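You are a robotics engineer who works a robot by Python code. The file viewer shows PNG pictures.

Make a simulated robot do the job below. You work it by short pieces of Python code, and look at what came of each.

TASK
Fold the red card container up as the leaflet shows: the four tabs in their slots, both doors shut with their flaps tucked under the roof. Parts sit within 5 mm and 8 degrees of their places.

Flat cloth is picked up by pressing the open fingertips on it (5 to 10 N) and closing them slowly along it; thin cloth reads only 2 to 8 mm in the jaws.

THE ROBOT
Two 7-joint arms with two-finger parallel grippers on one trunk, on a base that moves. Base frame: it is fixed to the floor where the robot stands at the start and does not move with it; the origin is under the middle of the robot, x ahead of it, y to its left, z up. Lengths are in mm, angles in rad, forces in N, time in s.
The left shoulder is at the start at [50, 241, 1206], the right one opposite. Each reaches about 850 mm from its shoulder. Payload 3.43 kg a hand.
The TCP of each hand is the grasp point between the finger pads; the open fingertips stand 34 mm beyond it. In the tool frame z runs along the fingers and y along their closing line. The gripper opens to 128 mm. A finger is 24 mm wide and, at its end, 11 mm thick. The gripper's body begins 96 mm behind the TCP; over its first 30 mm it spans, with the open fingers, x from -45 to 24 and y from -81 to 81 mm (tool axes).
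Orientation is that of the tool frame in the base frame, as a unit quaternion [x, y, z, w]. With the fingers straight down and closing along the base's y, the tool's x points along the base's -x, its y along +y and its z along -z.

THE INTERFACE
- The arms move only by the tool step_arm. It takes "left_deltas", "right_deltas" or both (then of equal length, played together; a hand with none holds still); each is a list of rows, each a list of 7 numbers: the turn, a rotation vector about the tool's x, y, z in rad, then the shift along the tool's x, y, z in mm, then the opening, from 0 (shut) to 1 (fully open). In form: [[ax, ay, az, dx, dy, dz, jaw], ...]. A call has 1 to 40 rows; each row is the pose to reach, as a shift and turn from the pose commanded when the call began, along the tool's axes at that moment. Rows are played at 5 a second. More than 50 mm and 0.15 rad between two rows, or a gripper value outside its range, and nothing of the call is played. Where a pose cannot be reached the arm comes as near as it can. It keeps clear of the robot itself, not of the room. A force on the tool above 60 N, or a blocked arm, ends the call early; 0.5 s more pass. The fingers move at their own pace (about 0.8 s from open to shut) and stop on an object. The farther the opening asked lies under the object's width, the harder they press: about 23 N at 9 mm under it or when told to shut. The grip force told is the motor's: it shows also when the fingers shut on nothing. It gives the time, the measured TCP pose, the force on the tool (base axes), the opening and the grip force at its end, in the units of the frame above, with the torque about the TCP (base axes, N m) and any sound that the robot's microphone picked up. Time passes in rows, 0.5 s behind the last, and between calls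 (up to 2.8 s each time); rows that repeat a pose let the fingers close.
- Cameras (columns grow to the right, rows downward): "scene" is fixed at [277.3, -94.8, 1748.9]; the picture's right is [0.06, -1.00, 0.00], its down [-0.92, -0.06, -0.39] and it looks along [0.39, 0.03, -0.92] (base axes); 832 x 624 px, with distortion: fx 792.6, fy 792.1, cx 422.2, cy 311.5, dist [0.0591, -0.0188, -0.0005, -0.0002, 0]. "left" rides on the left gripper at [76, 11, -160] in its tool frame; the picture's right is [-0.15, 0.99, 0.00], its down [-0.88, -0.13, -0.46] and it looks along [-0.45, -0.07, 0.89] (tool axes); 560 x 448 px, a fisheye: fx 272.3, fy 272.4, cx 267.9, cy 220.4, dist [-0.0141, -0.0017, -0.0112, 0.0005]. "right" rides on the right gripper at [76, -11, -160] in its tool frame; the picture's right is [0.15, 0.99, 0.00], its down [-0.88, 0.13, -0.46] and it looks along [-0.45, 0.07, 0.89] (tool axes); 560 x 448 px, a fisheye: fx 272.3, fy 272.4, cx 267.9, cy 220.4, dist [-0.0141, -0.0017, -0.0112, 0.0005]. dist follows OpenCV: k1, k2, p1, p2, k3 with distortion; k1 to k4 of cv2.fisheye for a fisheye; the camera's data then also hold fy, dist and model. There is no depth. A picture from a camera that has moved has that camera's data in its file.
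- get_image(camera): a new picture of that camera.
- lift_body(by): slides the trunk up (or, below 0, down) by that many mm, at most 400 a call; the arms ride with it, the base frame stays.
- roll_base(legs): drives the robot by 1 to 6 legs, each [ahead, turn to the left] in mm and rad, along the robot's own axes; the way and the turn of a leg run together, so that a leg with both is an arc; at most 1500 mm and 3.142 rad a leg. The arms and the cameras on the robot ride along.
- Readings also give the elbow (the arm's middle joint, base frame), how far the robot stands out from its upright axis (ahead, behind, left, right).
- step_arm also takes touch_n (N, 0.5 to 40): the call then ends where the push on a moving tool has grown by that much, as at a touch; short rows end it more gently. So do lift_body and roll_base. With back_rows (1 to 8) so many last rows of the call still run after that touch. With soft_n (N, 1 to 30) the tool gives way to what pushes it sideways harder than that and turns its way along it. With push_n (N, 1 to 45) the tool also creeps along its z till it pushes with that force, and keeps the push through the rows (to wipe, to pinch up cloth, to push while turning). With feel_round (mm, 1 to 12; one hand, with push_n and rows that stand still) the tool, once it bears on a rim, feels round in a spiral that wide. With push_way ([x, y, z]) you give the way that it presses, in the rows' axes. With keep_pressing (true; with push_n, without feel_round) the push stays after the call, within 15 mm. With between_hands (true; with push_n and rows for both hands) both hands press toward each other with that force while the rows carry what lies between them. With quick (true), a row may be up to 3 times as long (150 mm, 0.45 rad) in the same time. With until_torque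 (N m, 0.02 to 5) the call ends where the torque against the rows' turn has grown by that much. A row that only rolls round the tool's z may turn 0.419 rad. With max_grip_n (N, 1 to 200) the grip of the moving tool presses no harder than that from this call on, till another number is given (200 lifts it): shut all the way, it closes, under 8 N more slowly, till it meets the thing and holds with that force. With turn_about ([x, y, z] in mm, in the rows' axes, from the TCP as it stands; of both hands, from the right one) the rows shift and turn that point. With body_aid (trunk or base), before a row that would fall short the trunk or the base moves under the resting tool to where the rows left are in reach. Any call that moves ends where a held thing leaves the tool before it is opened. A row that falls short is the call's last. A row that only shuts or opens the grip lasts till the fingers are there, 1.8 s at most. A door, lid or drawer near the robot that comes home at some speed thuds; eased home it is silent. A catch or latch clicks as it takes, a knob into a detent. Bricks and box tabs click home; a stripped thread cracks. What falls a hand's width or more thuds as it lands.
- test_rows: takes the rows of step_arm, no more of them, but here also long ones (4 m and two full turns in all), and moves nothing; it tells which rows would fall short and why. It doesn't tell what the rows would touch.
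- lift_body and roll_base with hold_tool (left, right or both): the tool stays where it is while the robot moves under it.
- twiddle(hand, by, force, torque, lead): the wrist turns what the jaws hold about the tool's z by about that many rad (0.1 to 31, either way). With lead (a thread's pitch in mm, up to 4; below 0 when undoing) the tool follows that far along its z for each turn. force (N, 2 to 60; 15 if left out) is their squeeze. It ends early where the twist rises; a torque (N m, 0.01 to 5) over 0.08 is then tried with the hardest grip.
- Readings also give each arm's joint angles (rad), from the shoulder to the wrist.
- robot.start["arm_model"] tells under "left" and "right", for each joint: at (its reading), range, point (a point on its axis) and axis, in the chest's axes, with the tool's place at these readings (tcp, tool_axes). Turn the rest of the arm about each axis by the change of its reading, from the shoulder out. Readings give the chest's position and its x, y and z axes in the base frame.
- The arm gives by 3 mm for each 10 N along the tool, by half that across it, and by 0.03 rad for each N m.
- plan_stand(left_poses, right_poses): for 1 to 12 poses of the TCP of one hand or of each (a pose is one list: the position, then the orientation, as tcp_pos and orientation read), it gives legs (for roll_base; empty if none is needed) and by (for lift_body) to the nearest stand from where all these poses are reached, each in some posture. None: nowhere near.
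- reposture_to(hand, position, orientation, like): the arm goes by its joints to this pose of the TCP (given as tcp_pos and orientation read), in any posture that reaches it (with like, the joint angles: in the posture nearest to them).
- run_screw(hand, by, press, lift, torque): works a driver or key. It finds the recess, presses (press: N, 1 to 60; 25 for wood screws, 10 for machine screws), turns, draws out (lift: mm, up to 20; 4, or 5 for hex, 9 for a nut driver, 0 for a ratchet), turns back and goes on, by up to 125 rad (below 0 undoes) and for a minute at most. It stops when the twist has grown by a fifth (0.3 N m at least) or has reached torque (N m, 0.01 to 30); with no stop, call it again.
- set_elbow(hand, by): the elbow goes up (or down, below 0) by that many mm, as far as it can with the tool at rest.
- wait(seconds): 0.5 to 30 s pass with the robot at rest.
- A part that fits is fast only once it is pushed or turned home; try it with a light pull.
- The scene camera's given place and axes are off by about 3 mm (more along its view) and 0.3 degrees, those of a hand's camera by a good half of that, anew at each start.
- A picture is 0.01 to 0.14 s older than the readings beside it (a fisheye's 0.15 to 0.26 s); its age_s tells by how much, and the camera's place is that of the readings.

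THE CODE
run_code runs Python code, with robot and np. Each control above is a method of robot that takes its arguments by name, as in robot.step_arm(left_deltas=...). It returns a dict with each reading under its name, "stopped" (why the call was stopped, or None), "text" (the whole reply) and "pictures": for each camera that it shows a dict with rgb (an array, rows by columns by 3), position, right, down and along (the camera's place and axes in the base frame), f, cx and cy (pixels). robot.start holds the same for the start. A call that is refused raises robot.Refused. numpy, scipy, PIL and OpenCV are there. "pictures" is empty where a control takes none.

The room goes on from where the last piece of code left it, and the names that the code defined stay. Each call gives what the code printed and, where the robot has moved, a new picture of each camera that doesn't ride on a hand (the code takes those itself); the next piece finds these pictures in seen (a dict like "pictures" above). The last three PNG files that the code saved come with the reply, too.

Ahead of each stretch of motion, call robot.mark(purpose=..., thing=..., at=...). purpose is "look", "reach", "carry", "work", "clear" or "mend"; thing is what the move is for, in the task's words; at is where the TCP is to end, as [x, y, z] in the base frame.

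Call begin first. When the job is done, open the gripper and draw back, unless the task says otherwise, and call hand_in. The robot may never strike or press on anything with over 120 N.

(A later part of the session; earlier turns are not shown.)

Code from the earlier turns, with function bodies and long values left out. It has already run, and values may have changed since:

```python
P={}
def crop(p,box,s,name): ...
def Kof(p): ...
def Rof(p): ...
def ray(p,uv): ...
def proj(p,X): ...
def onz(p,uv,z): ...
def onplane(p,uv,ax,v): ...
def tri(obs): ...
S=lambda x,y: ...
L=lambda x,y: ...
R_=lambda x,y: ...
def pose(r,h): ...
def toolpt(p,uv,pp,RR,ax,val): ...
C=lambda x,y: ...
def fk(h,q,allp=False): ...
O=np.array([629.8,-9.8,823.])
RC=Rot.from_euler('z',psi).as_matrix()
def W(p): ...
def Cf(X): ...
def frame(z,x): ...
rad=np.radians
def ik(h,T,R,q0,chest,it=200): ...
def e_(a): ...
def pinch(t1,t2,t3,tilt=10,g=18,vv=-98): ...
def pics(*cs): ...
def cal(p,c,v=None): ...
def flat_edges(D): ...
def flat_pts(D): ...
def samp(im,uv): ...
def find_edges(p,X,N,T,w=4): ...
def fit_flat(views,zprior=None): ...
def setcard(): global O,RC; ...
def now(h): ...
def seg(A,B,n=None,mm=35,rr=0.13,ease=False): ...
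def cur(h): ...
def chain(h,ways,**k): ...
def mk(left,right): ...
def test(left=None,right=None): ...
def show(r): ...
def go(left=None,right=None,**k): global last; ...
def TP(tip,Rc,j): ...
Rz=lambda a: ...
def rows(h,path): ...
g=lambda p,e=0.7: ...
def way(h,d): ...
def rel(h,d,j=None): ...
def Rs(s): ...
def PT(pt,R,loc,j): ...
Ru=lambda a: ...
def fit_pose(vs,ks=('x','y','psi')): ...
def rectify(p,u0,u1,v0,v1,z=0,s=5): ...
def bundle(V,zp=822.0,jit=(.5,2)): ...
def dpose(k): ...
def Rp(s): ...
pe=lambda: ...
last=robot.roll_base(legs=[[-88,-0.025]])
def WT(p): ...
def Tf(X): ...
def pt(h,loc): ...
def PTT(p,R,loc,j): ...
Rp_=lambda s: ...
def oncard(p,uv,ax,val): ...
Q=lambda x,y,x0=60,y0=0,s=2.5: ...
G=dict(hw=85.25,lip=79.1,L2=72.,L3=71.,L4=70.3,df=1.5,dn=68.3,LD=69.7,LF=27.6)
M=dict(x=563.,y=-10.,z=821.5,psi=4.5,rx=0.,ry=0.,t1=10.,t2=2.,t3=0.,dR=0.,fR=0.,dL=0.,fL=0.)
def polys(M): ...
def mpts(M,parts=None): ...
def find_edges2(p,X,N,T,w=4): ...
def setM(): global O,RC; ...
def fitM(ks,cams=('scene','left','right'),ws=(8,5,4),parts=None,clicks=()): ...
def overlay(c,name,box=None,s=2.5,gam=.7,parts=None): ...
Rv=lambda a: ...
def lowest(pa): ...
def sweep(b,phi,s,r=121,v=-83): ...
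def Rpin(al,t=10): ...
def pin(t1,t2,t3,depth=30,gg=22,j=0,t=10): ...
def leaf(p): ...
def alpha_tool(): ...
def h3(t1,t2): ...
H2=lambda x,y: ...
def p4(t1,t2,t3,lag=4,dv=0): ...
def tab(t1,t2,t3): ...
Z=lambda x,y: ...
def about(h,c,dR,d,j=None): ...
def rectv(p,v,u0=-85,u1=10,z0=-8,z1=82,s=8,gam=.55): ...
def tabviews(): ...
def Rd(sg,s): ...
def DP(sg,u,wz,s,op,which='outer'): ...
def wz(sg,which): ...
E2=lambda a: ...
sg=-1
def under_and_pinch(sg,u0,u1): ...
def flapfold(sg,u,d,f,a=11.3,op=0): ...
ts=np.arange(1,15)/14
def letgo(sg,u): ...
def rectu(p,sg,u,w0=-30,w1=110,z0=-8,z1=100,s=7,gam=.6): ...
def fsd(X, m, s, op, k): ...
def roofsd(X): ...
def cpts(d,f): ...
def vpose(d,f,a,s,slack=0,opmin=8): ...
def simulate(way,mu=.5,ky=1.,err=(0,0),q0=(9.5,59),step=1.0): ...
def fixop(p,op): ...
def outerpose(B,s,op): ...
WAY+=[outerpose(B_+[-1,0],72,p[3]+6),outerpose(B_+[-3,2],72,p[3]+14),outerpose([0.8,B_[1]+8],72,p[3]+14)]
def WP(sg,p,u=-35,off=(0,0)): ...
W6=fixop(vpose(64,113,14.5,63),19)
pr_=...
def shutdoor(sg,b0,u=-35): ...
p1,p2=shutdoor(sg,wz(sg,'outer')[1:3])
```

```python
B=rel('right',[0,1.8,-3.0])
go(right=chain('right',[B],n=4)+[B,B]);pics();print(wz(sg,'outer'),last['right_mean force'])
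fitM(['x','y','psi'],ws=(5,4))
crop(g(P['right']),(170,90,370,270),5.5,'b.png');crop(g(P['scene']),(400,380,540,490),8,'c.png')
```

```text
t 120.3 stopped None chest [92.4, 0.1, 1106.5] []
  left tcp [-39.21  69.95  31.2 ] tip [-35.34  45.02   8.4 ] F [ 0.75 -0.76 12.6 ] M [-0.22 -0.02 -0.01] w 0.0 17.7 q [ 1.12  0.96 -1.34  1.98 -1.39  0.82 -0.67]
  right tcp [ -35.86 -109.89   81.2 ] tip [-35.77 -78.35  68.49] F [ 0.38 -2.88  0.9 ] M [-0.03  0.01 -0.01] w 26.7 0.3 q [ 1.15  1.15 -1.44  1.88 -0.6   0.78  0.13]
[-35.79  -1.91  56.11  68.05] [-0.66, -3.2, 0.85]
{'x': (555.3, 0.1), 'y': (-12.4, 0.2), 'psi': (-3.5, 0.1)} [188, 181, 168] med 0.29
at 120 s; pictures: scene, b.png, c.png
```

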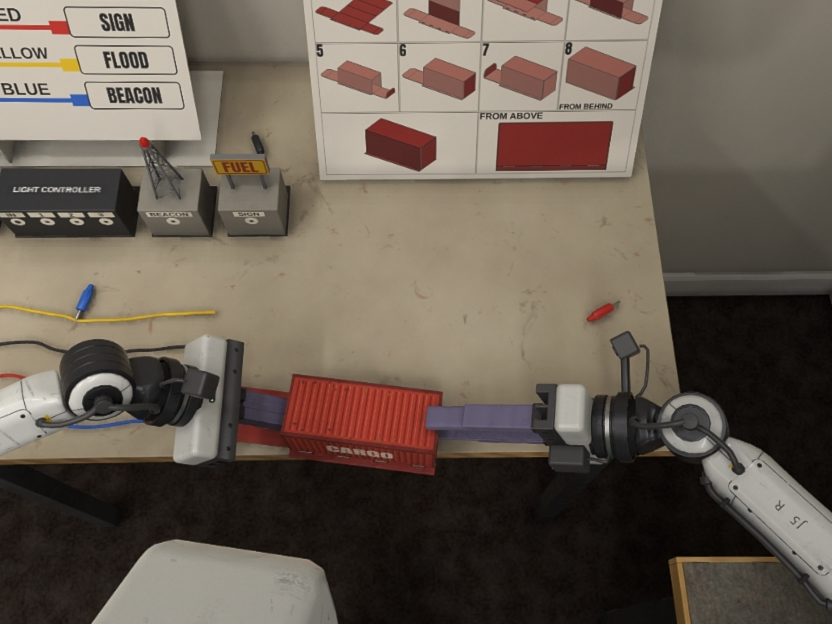

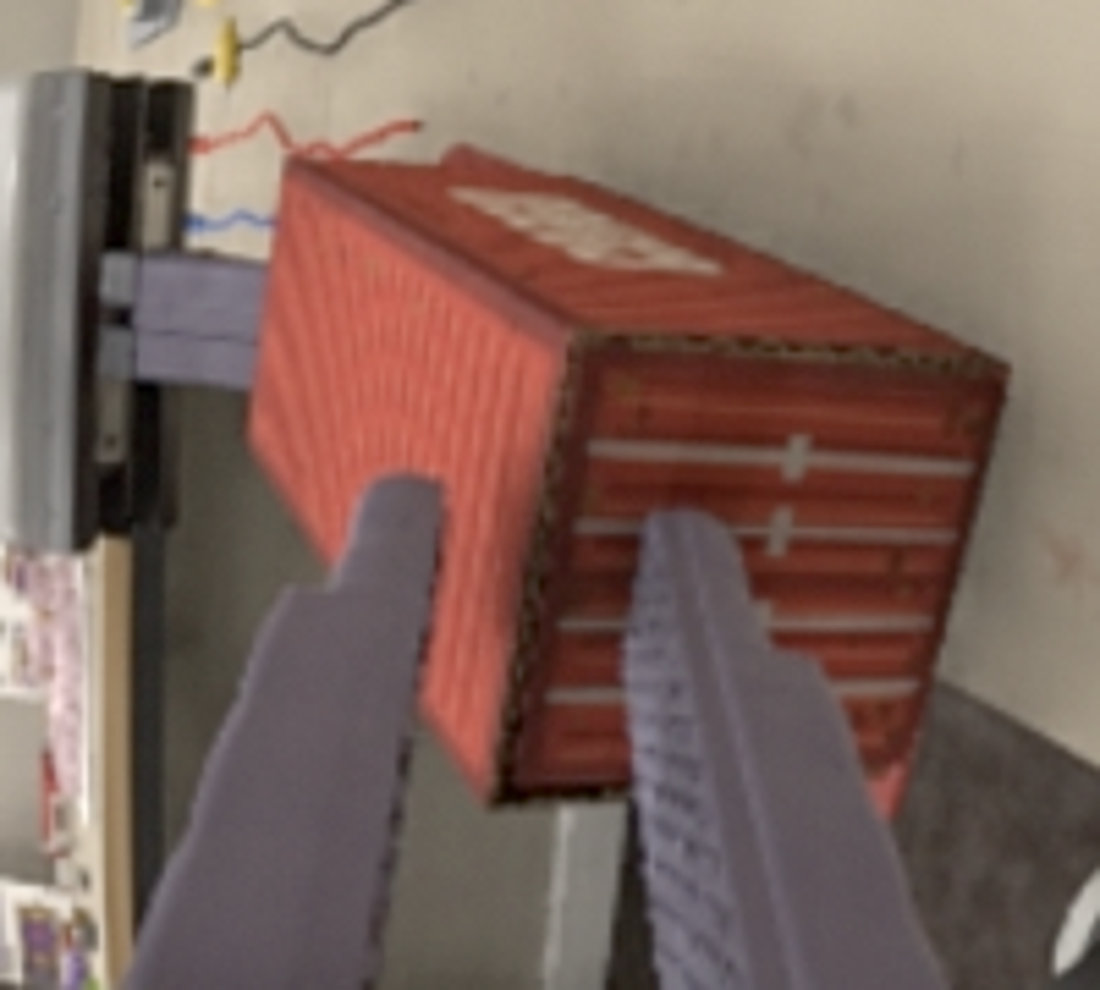

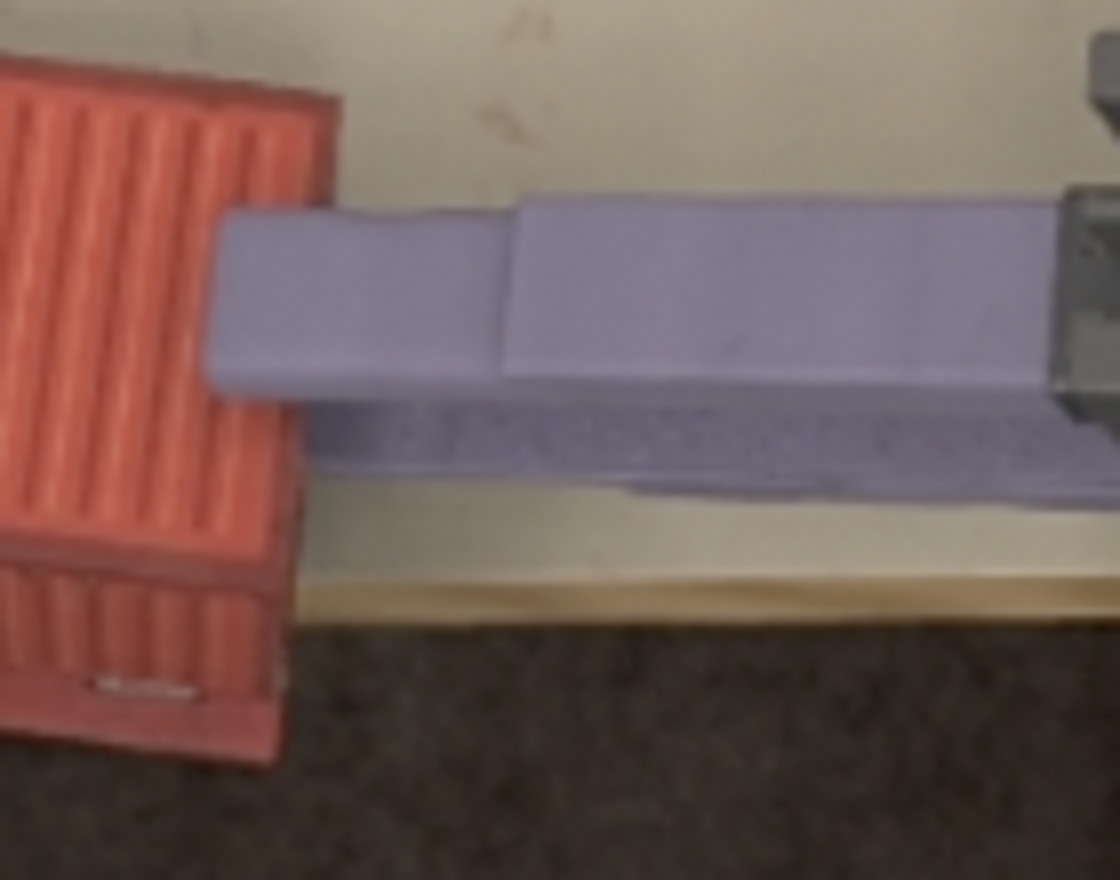

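```python
M.update(dR=91,fR=89)
RG=RC@frame([0,1,-1],[0,0,1])
A=DP(sg,-35,(16,68),66,40);B=PT([-35.8,-88,112],RG,[0,0,34],94/128);C_=PT([-35.8,-68,88],RG,[0,0,34],94/128)
pr_=chain('right',[A],n=3);mid=seg(A,B,n=12)
mid=[(p+W([0,-12,22])*np.sin(np.pi*(i+1)/12)-O*np.sin(np.pi*(i+1)/12),R,j) for i,(p,R,j) in enumerate(mid)]
pr_+=mid+seg(B,C_,n=2)+[C_]
def boxclear(pa):
    out=[]
    for p,R,j in pa:
        Fp=np.array([[x,k*(j*64+y),z] for x in(-12,0,12) for k in(-1,1) for z,ys in[(34,(0,11)),(15,(0,11)),(-6,(0,18)),(-40,(0,18))] for y in ys])
        q=(p+Fp@R.T-O)@RC;d=np.maximum(np.abs(q-[-35.8,0,36])-[36.3,86,36.5],0);out.append(np.linalg.norm(d,axis=1).min())
    return np.array(out)
print(boxclear(pr_),lowest(pr_))
r=robot.test_rows(**mk(None,pr_));print(r['text'])
if 'every row' in r['text'] and boxclear(pr_[2:]).min()>6:
    robot.mark(purpose='reach',thing='walls of the red card container',at=PT([-35.8,-22,38],RG,[0,0,34],0)[0].tolist())
    go(right=pr_);pics()
    fitM(['x','y','psi'],ws=(5,4))
    overlay('right','b.png',(100,50,450,320),3.3);overlay('scene','c.png',(260,360,540,500),4.5)
```

```text
[ 3.65  9.43 15.25 18.35 23.12 28.55 32.25 35.7  38.34 39.24 39.43 37.9  36.07 34.41 34.44 21.82 12.79 12.79] [ 49.68  57.41  65.15  72.6   81.17  90.49 100.21 110.05 119.77 129.21 138.29 147.02 155.47 163.78 172.1  160.1  148.1  148.1 ]
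every row is in reach
t 124.3 stopped None chest [92.5, 0.3, 1106.9] []
  left tcp [-39.22  69.38  31.2 ] tip [-35.48  44.44   8.39] F [-0.5  -0.03 11.6 ] M [-0.23 -0.    0.  ] w 0.0 18.2 q [ 1.12  0.96 -1.34  1.98 -1.39  0.82 -0.67]
  right tcp [-37.26 -90.81 110.7 ] tip [-37.3  -66.8   86.63] F [-0.01  0.2   0.1 ] M [-0.01  0.01  0.01] w 93.8 0.1 q [ 1.35  1.   -1.33  1.98 -1.19  1.02 -0.68]
{'x': (555.3, 0.1), 'y': (-12.4, 0.2), 'psi': (-3.5, 0.1)} [204, 186, 222] med 0.39
at 124 s; pictures: scene, b.png, c.png
```

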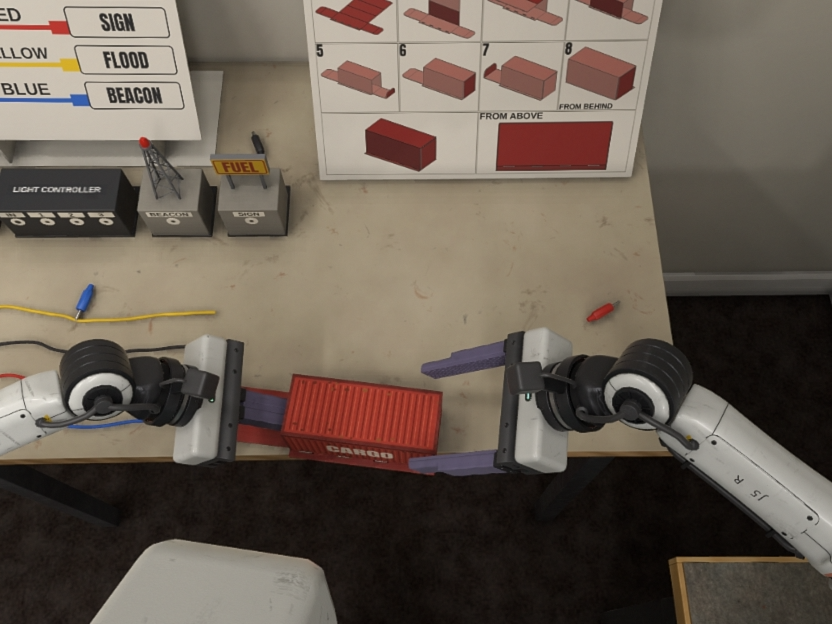

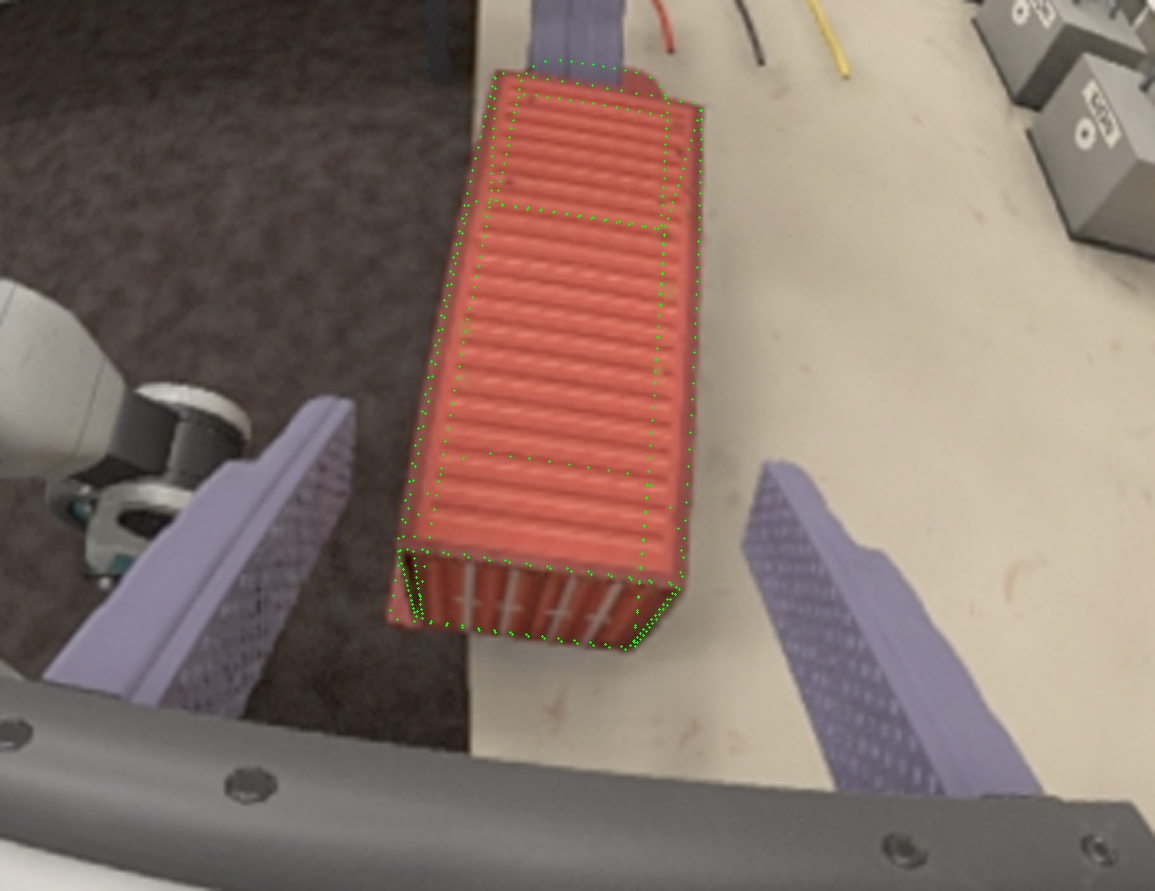

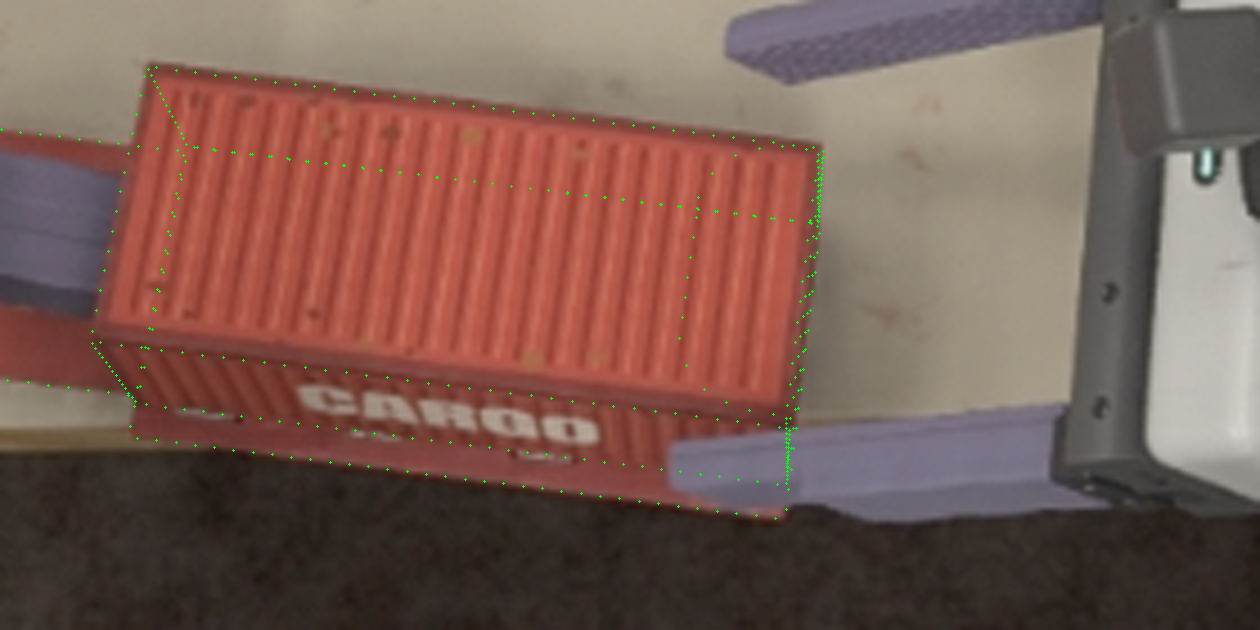

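```python
B=PT([-35.9,-22,38],RG,[0,0,34],86/128)
pr_=chain('right',[B],n=5)+[(B[0],B[1],0)]*3
go(right=pr_,max_grip_n=12);pics()
fitM(['x','y','psi'],ws=(5,4));print(last['right_grip_force'])
if 66<last['right_gripper_width']<74 and last['stopped'] is None:
    p,R=now('left');A=(p+[0,0,9],R,0);B=(p+[0,0,10]-62*R[:,2]+RC@[3,0,0],R,0)
    robot.mark(purpose='clear',thing='floor of the red card container',at=B[0].tolist())
    go(left=chain('left',[A],n=2)+seg(A,B,n=4)+[B]);pics();fitM(['x','y','psi'],ws=(5,4))
overlay('left','a.png',(100,0,450,320),3);overlay('right','b.png',(100,0,450,320),3)
```

```text
t 127.1 stopped None chest [91.8, 0.0, 1106.4] []
  left tcp [-39.25  69.33  31.2 ] tip [-35.4   44.41   8.39] F [-0.06 -0.7  12.2 ] M [-0.21 -0.02 -0.01] w 0.0 17.5 q [ 1.12  0.96 -1.34  1.98 -1.39  0.82 -0.67]
  right tcp [-35.6  -45.97  63.3 ] tip [-35.64 -21.92  39.26] F [-1.61  0.1   1.2 ] M [-0.04  0.03  0.02] w 71.4 11.5 q [ 1.3   0.88 -1.42  1.95 -1.33  0.89 -0.63]
{'x': (555.8, 0.2), 'y': (-11.5, 0.2), 'psi': (-3.3, 0.1)} [173, 119, 157] med 0.54
11.5
t 128.7 stopped None chest [93.2, 0.7, 1107.1] []
  left tcp [-44.64 115.71  76.4 ] tip [-41.11  91.08  53.23] F [ 0.31 -0.08 -0.3 ] M [0.   0.   0.01] w 0.0 18.1 q [ 1.17  1.09 -1.25  2.01 -1.24  0.95 -0.74]
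  right tcp [-35.26 -47.62  62.3 ] tip [-35.1  -23.57  38.26] F [0.84 1.05 3.5 ] M [ 0.02 -0.04 -0.01] w 71.4 11.3 q [ 1.3   0.88 -1.42  1.95 -1.33  0.89 -0.62]
{'x': (556.8, 0.2), 'y': (-11.4, 0.2), 'psi': (-3.4, 0.1)} [167, 120, 156] med 0.49
at 129 s; pictures: scene, a.png, b.png
```

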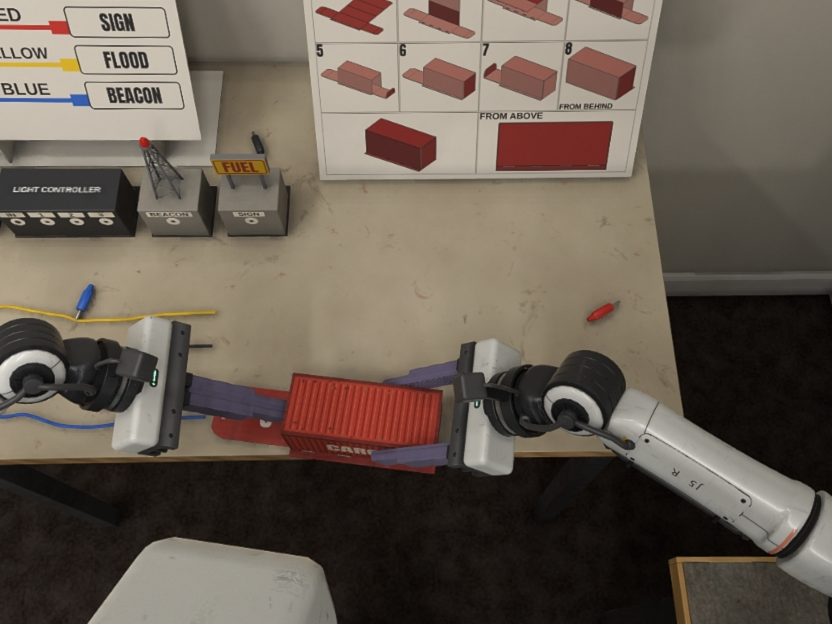

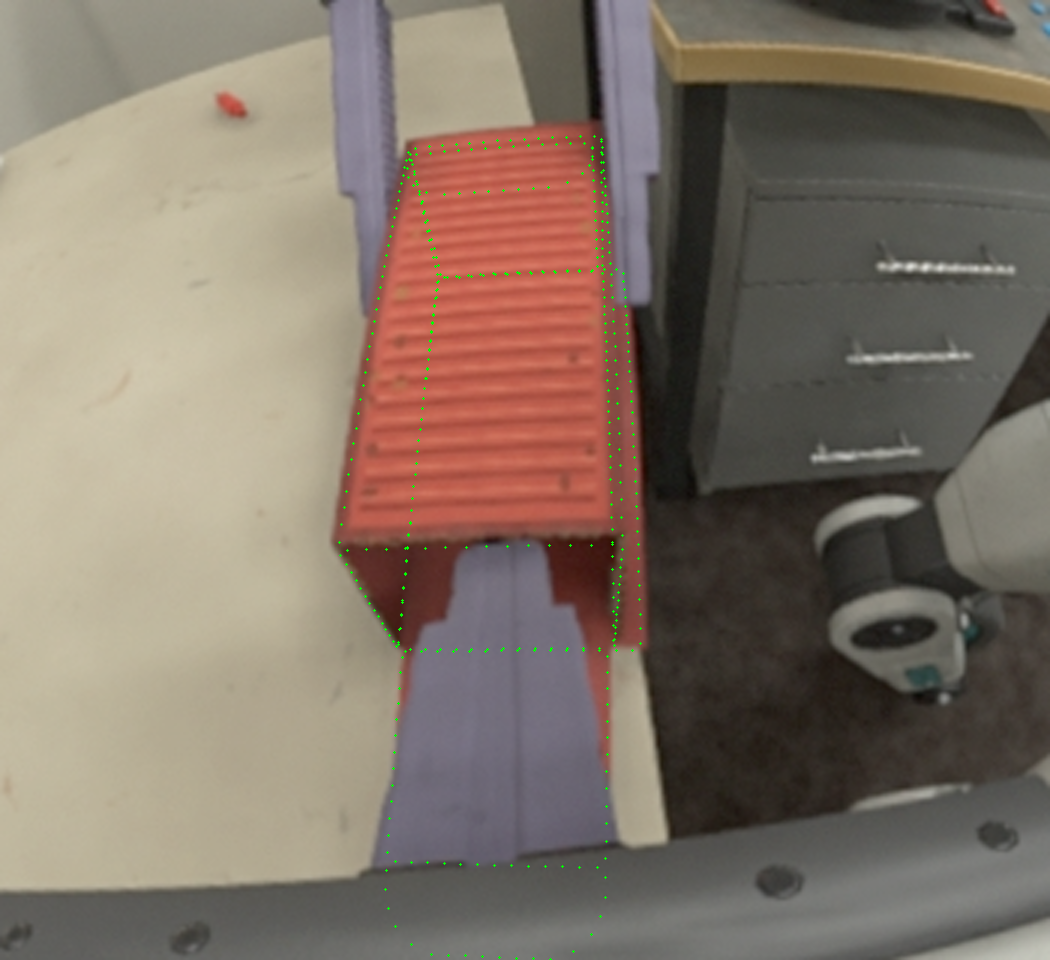

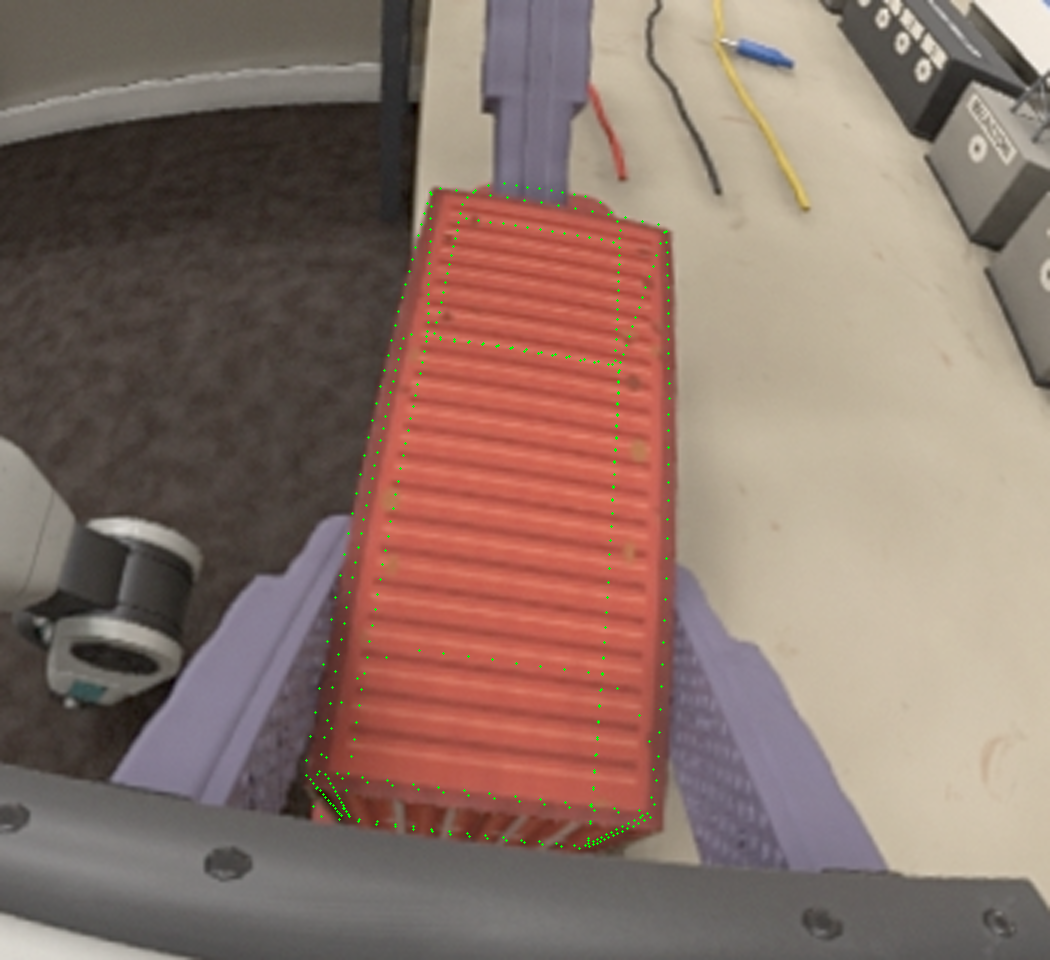

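```python
M.update(t1=90,t2=90,t3=90);fitM(['x','y','psi'],ws=(5,4))
O_old,RC_old=O.copy(),RC.copy();O_new=WT([44,-4,1.0]);dpsi=6.3-M['psi']
p,R=now('right');n=8;pr_=[]
for i in range(1,n+1):
    t=(1-np.cos(np.pi*max(0,min(1,(i-1)/(n-2)))))/2;dR=Rz(rad(dpsi*t))
    pr_.append((O_old+(O_new-O_old)*t+dR@(p-O_old)+[0,0,3 if i<n else 0],dR@R,0))
Msave=dict(M);M.update(x=O_new[0],y=O_new[1],psi=6.3);setM()
sg=1
A=DP(sg,-59,(100,35),50,36);B=DP(sg,-59,(106,6),50,36)
pl_=chain('left',[A],rr=.14)+seg(A,B,n=3)+[B]
print(lowest(pl_),boxclear(pl_))
fold=[flapfold(sg,-50,28-23*t,116*t) for t in ts[1::2]]
print(robot.test_rows(**mk(pl_+under_and_pinch(sg,-59,-50)[:12]+fold,pr_))['text'])
r=robot.test_rows(**mk(pl_,pr_));print(r['text'])
```

```text
{'x': (556.4, 0.2), 'y': (-11.4, 0.2), 'psi': (-3.4, 0.1)} [166, 116, 156] med 0.4
[100.63  92.62  85.41  79.13  73.87  69.72  66.75  65.    64.48  65.22  67.17  70.3   60.63  50.97  41.3   41.3 ] [ 9.07 14.3  19.44 24.53 29.62 34.75 39.97 45.32 50.85 56.62 62.67 69.04 71.04 73.04 75.04 75.04]
every row is in reach
every row is in reach
at 129 s; pictures: scene
```

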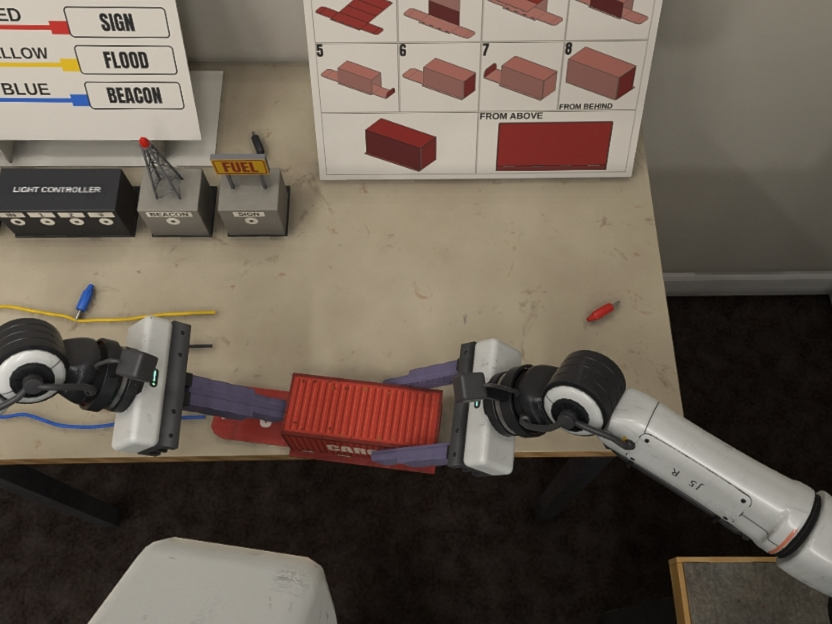

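```python
robot.mark(purpose='carry',thing='red card container',at=pr_[-1][0].tolist())
go(pl_,pr_);pics()
fitM(['x','y','psi'],ws=(6,4));print(wz(sg,'outer'),Tf(pt('left',[12,-18,34])),Tf(W([-47,165,0])))
overlay('left','a.png',(100,50,450,300),3.5);overlay('scene','c.png',(120,360,520,530),3.2)
```

```text
t 132.3 stopped None chest [93.1, 0.8, 1107.1] []
  left tcp [-59.46 203.91  41.9 ] tip [-59.53 177.72  20.21] F [ 0.07  0.6  -0.1 ] M [-0.03  0.03 -0.03] w 35.9 0.0 q [ 1.04  1.45 -1.34  2.15 -1.    0.8   0.44]
  right tcp [-37.64 -48.61  61.8 ] tip [-37.39 -24.55  37.78] F [0.04 0.4  2.7 ] M [-0.08 -0.04  0.01] w 71.3 10.6 q [ 1.28  0.87 -1.38  1.89 -1.2   1.01 -0.86]
{'x': (535.8, 0.2), 'y': (-16.0, 0.2), 'psi': (6.2, 0.1)} [155, 177, 119] med 0.34
[-60.01 105.09   6.39  50.36] [ -9.89 183.44   7.36] [ -8.08 158.12   1.  ]
at 132 s; pictures: scene, a.png, c.png
```

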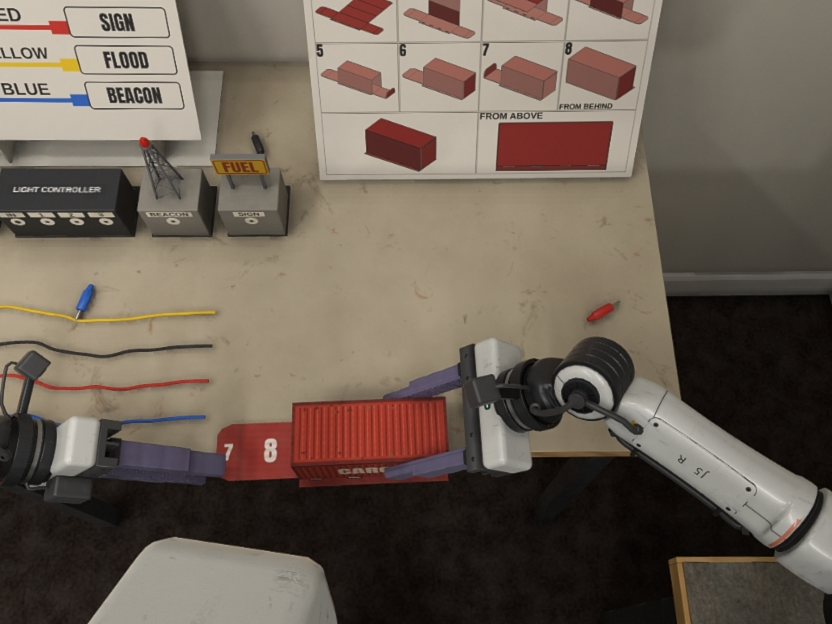

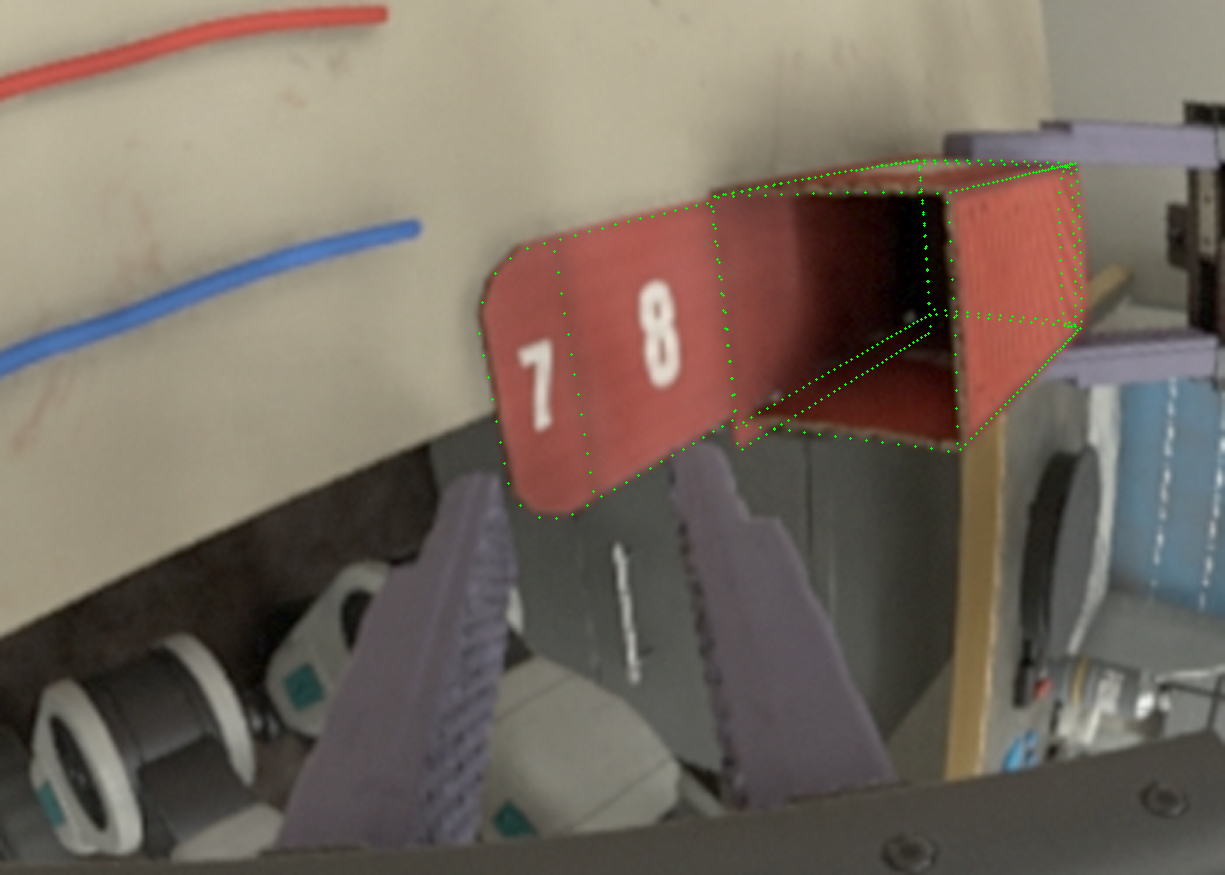

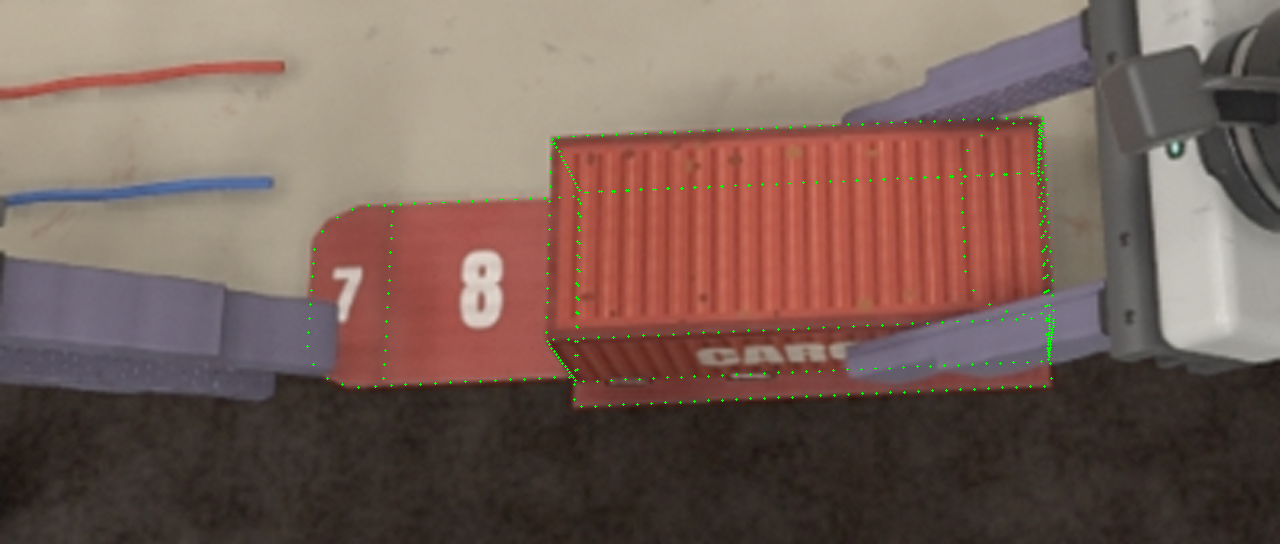

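```python
pl_=under_and_pinch(sg,-59,-50)[:-2]
robot.mark(purpose='reach',thing='flap 7',at=pl_[-1][0].tolist())
go(left=pl_);pics()
M.update(dL=28,fL=0);fitM(['x','y','z','rx','psi','dL','fL'],ws=(6,4));print(wz(sg,'mid'))
overlay('left','a.png',(100,50,450,300),3.5);overlay('scene','c.png',(120,360,520,530),3.2)
```

```text
t 135.6 stopped None chest [93.2, 0.7, 1107.1] []
  left tcp [-48.95 188.39  55.4 ] tip [-48.92 158.43  39.33] F [ 0.05  1.4  -0.4 ] M [ 0.03 -0.03 -0.01] w 1.2 22.9 q [ 0.94  1.42 -1.3   2.07 -0.7   0.74  0.15]
  right tcp [-37.29 -47.72  61.8 ] tip [-37.11 -23.66  37.78] F [-0.4   0.04  2.7 ] M [-0.01 -0.07  0.  ] w 71.3 11.1 q [ 1.28  0.87 -1.38  1.89 -1.2   1.01 -0.86]
{'x': (535.5, 0.2), 'y': (-16.7, 0.2), 'z': (823.8, 0.4), 'rx': (-0.2, 0.1), 'psi': (6.0, 0.1), 'dL': (25.7, 0.5), 'fL': (3.7, 1.3)} [157, 156, 165] med 0.34
[-49.08  73.7   37.04  61.8 ]
at 136 s; pictures: scene, a.png, c.png
```

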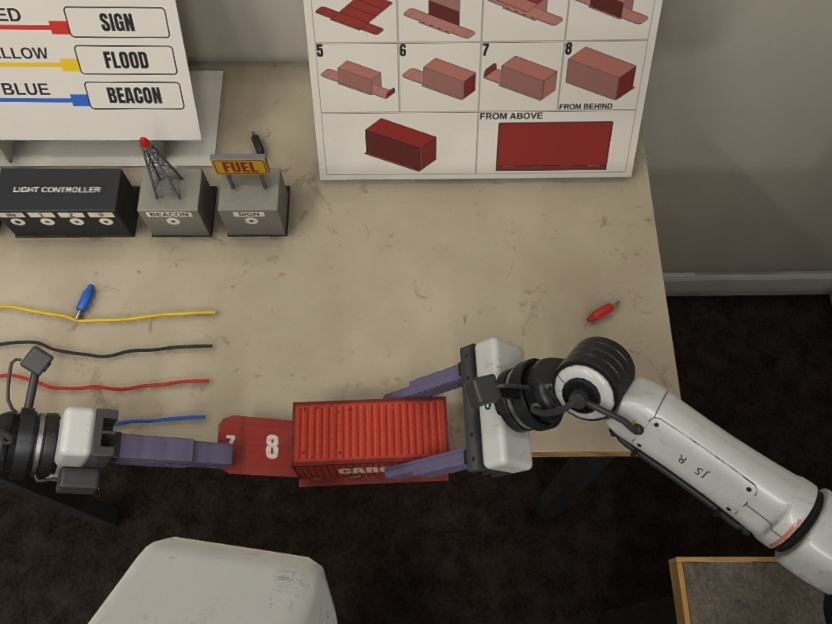

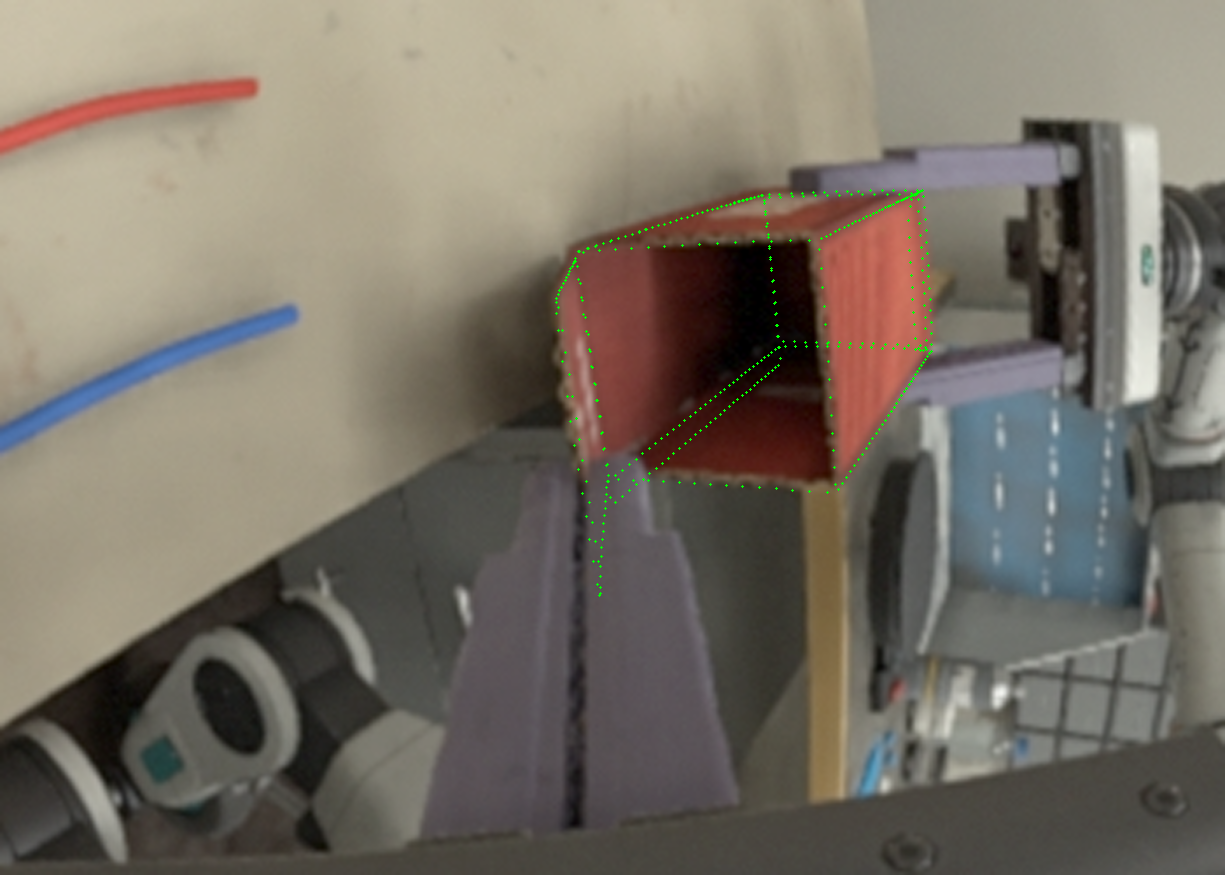

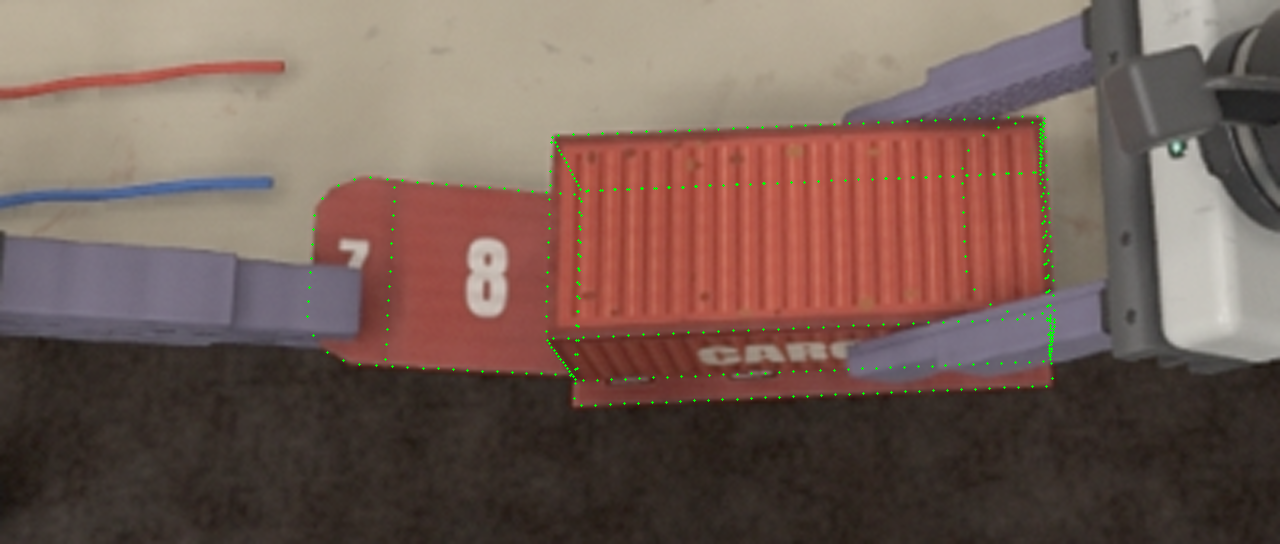

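```python
M.update(z=821.9,rx=0);fitM(['x','y','psi','dL','fL'],ws=(4,4))
q=wz(sg,'mid');a_=np.hypot(*q[1:3])-G['LD'];print(q,a_)
fold=[flapfold(sg,q[0],27.7-22.5*t,115*t,a_) for t in ts];fold+=[fold[-1]]
camR=[Cf(pt('right',[x,y,z])) for x in(74,104) for y in(-26,4) for z in(-155,-190)]
print(min(np.linalg.norm(c-Cf(fold[-1][0]+fold[-1][1]@[0,0,-236])) for c in camR))
r=robot.test_rows(**mk(fold,None));print(r['text'])
if 'every row' in r['text']:
    robot.mark(purpose='work',thing='fold flap 7',at=fold[-1][0].tolist())
    go(left=fold);pics();print(wz(sg,'mid'))
    crop(g(P['left']),(100,50,450,300),3,'b.png')
    if last['stopped'] is None:
        pl_=letgo(sg,q[0])
        robot.mark(purpose='reach',thing='outer side of flap 7',at=pl_[-1][0].tolist())
        go(left=pl_);pics()
        M.update(dL=9.5,fL=58);fitM(['x','y','psi','dL','fL'],ws=(6,4));print(wz(sg,'inner'))
        overlay('left','a.png',(100,50,450,300),3.5);overlay('scene','c.png',(180,380,380,510),6)
```

```text
{'x': (535.9, 0.2), 'y': (-16.5, 0.2), 'psi': (6.1, 0.1), 'dL': (26.5, 0.4), 'fL': (-0.1, 1.6)} [158, 156, 168] med 0.39
[-49.31  73.62  38.93  61.8 ] 13.985003528123215
96.3275138030354
every row is in reach
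t 138.9 stopped None chest [91.4, 1.0, 1105.1] []
  left tcp [-49.89 128.25  46.1 ] tip [-49.92 145.46  16.78] F [0.8  0.92 0.8 ] M [ 0.02 -0.04 -0.08] w 1.2 22.9 q [ 1.76  0.19 -1.88  1.75 -1.39  1.8   1.63]
  right tcp [-36.13 -46.47  63.3 ] tip [-36.15 -22.41  39.28] F [-0.92 -2.01  3.1 ] M [-0.12 -0.1   0.13] w 71.3 10.8 q [ 1.29  0.87 -1.4   1.89 -1.19  1.01 -0.86]
[-49.92  60.21  16.78 -30.41]
t 141.4 stopped None chest [92.9, -0.2, 1105.8] []
  left tcp [-34.87 213.95  67.  ] tip [-34.9  193.95  39.51] F [-0.54  0.56  0.  ] M [-0.01  0.02  0.03] w 13.6 0.1 q [ 1.59  1.34 -1.68  2.13 -1.18  1.01  0.78]
  right tcp [-35.98 -45.98  62.3 ] tip [-35.94 -21.78  38.42] F [0.18 0.79 3.1 ] M [-0.05 -0.07  0.05] w 71.3 10.6 q [ 1.29  0.87 -1.4   1.89 -1.19  1.   -0.86]
{'x': (535.6, 0.2), 'y': (-16.2, 0.2), 'psi': (6.1, 0.1), 'dL': (7.3, 0.4), 'fL': (58.1, 1.0)} [164, 158, 159] med 0.37
[-34.28 102.93  43.51  36.03]
at 141 s; pictures: scene, b.png, a.png, c.png
```

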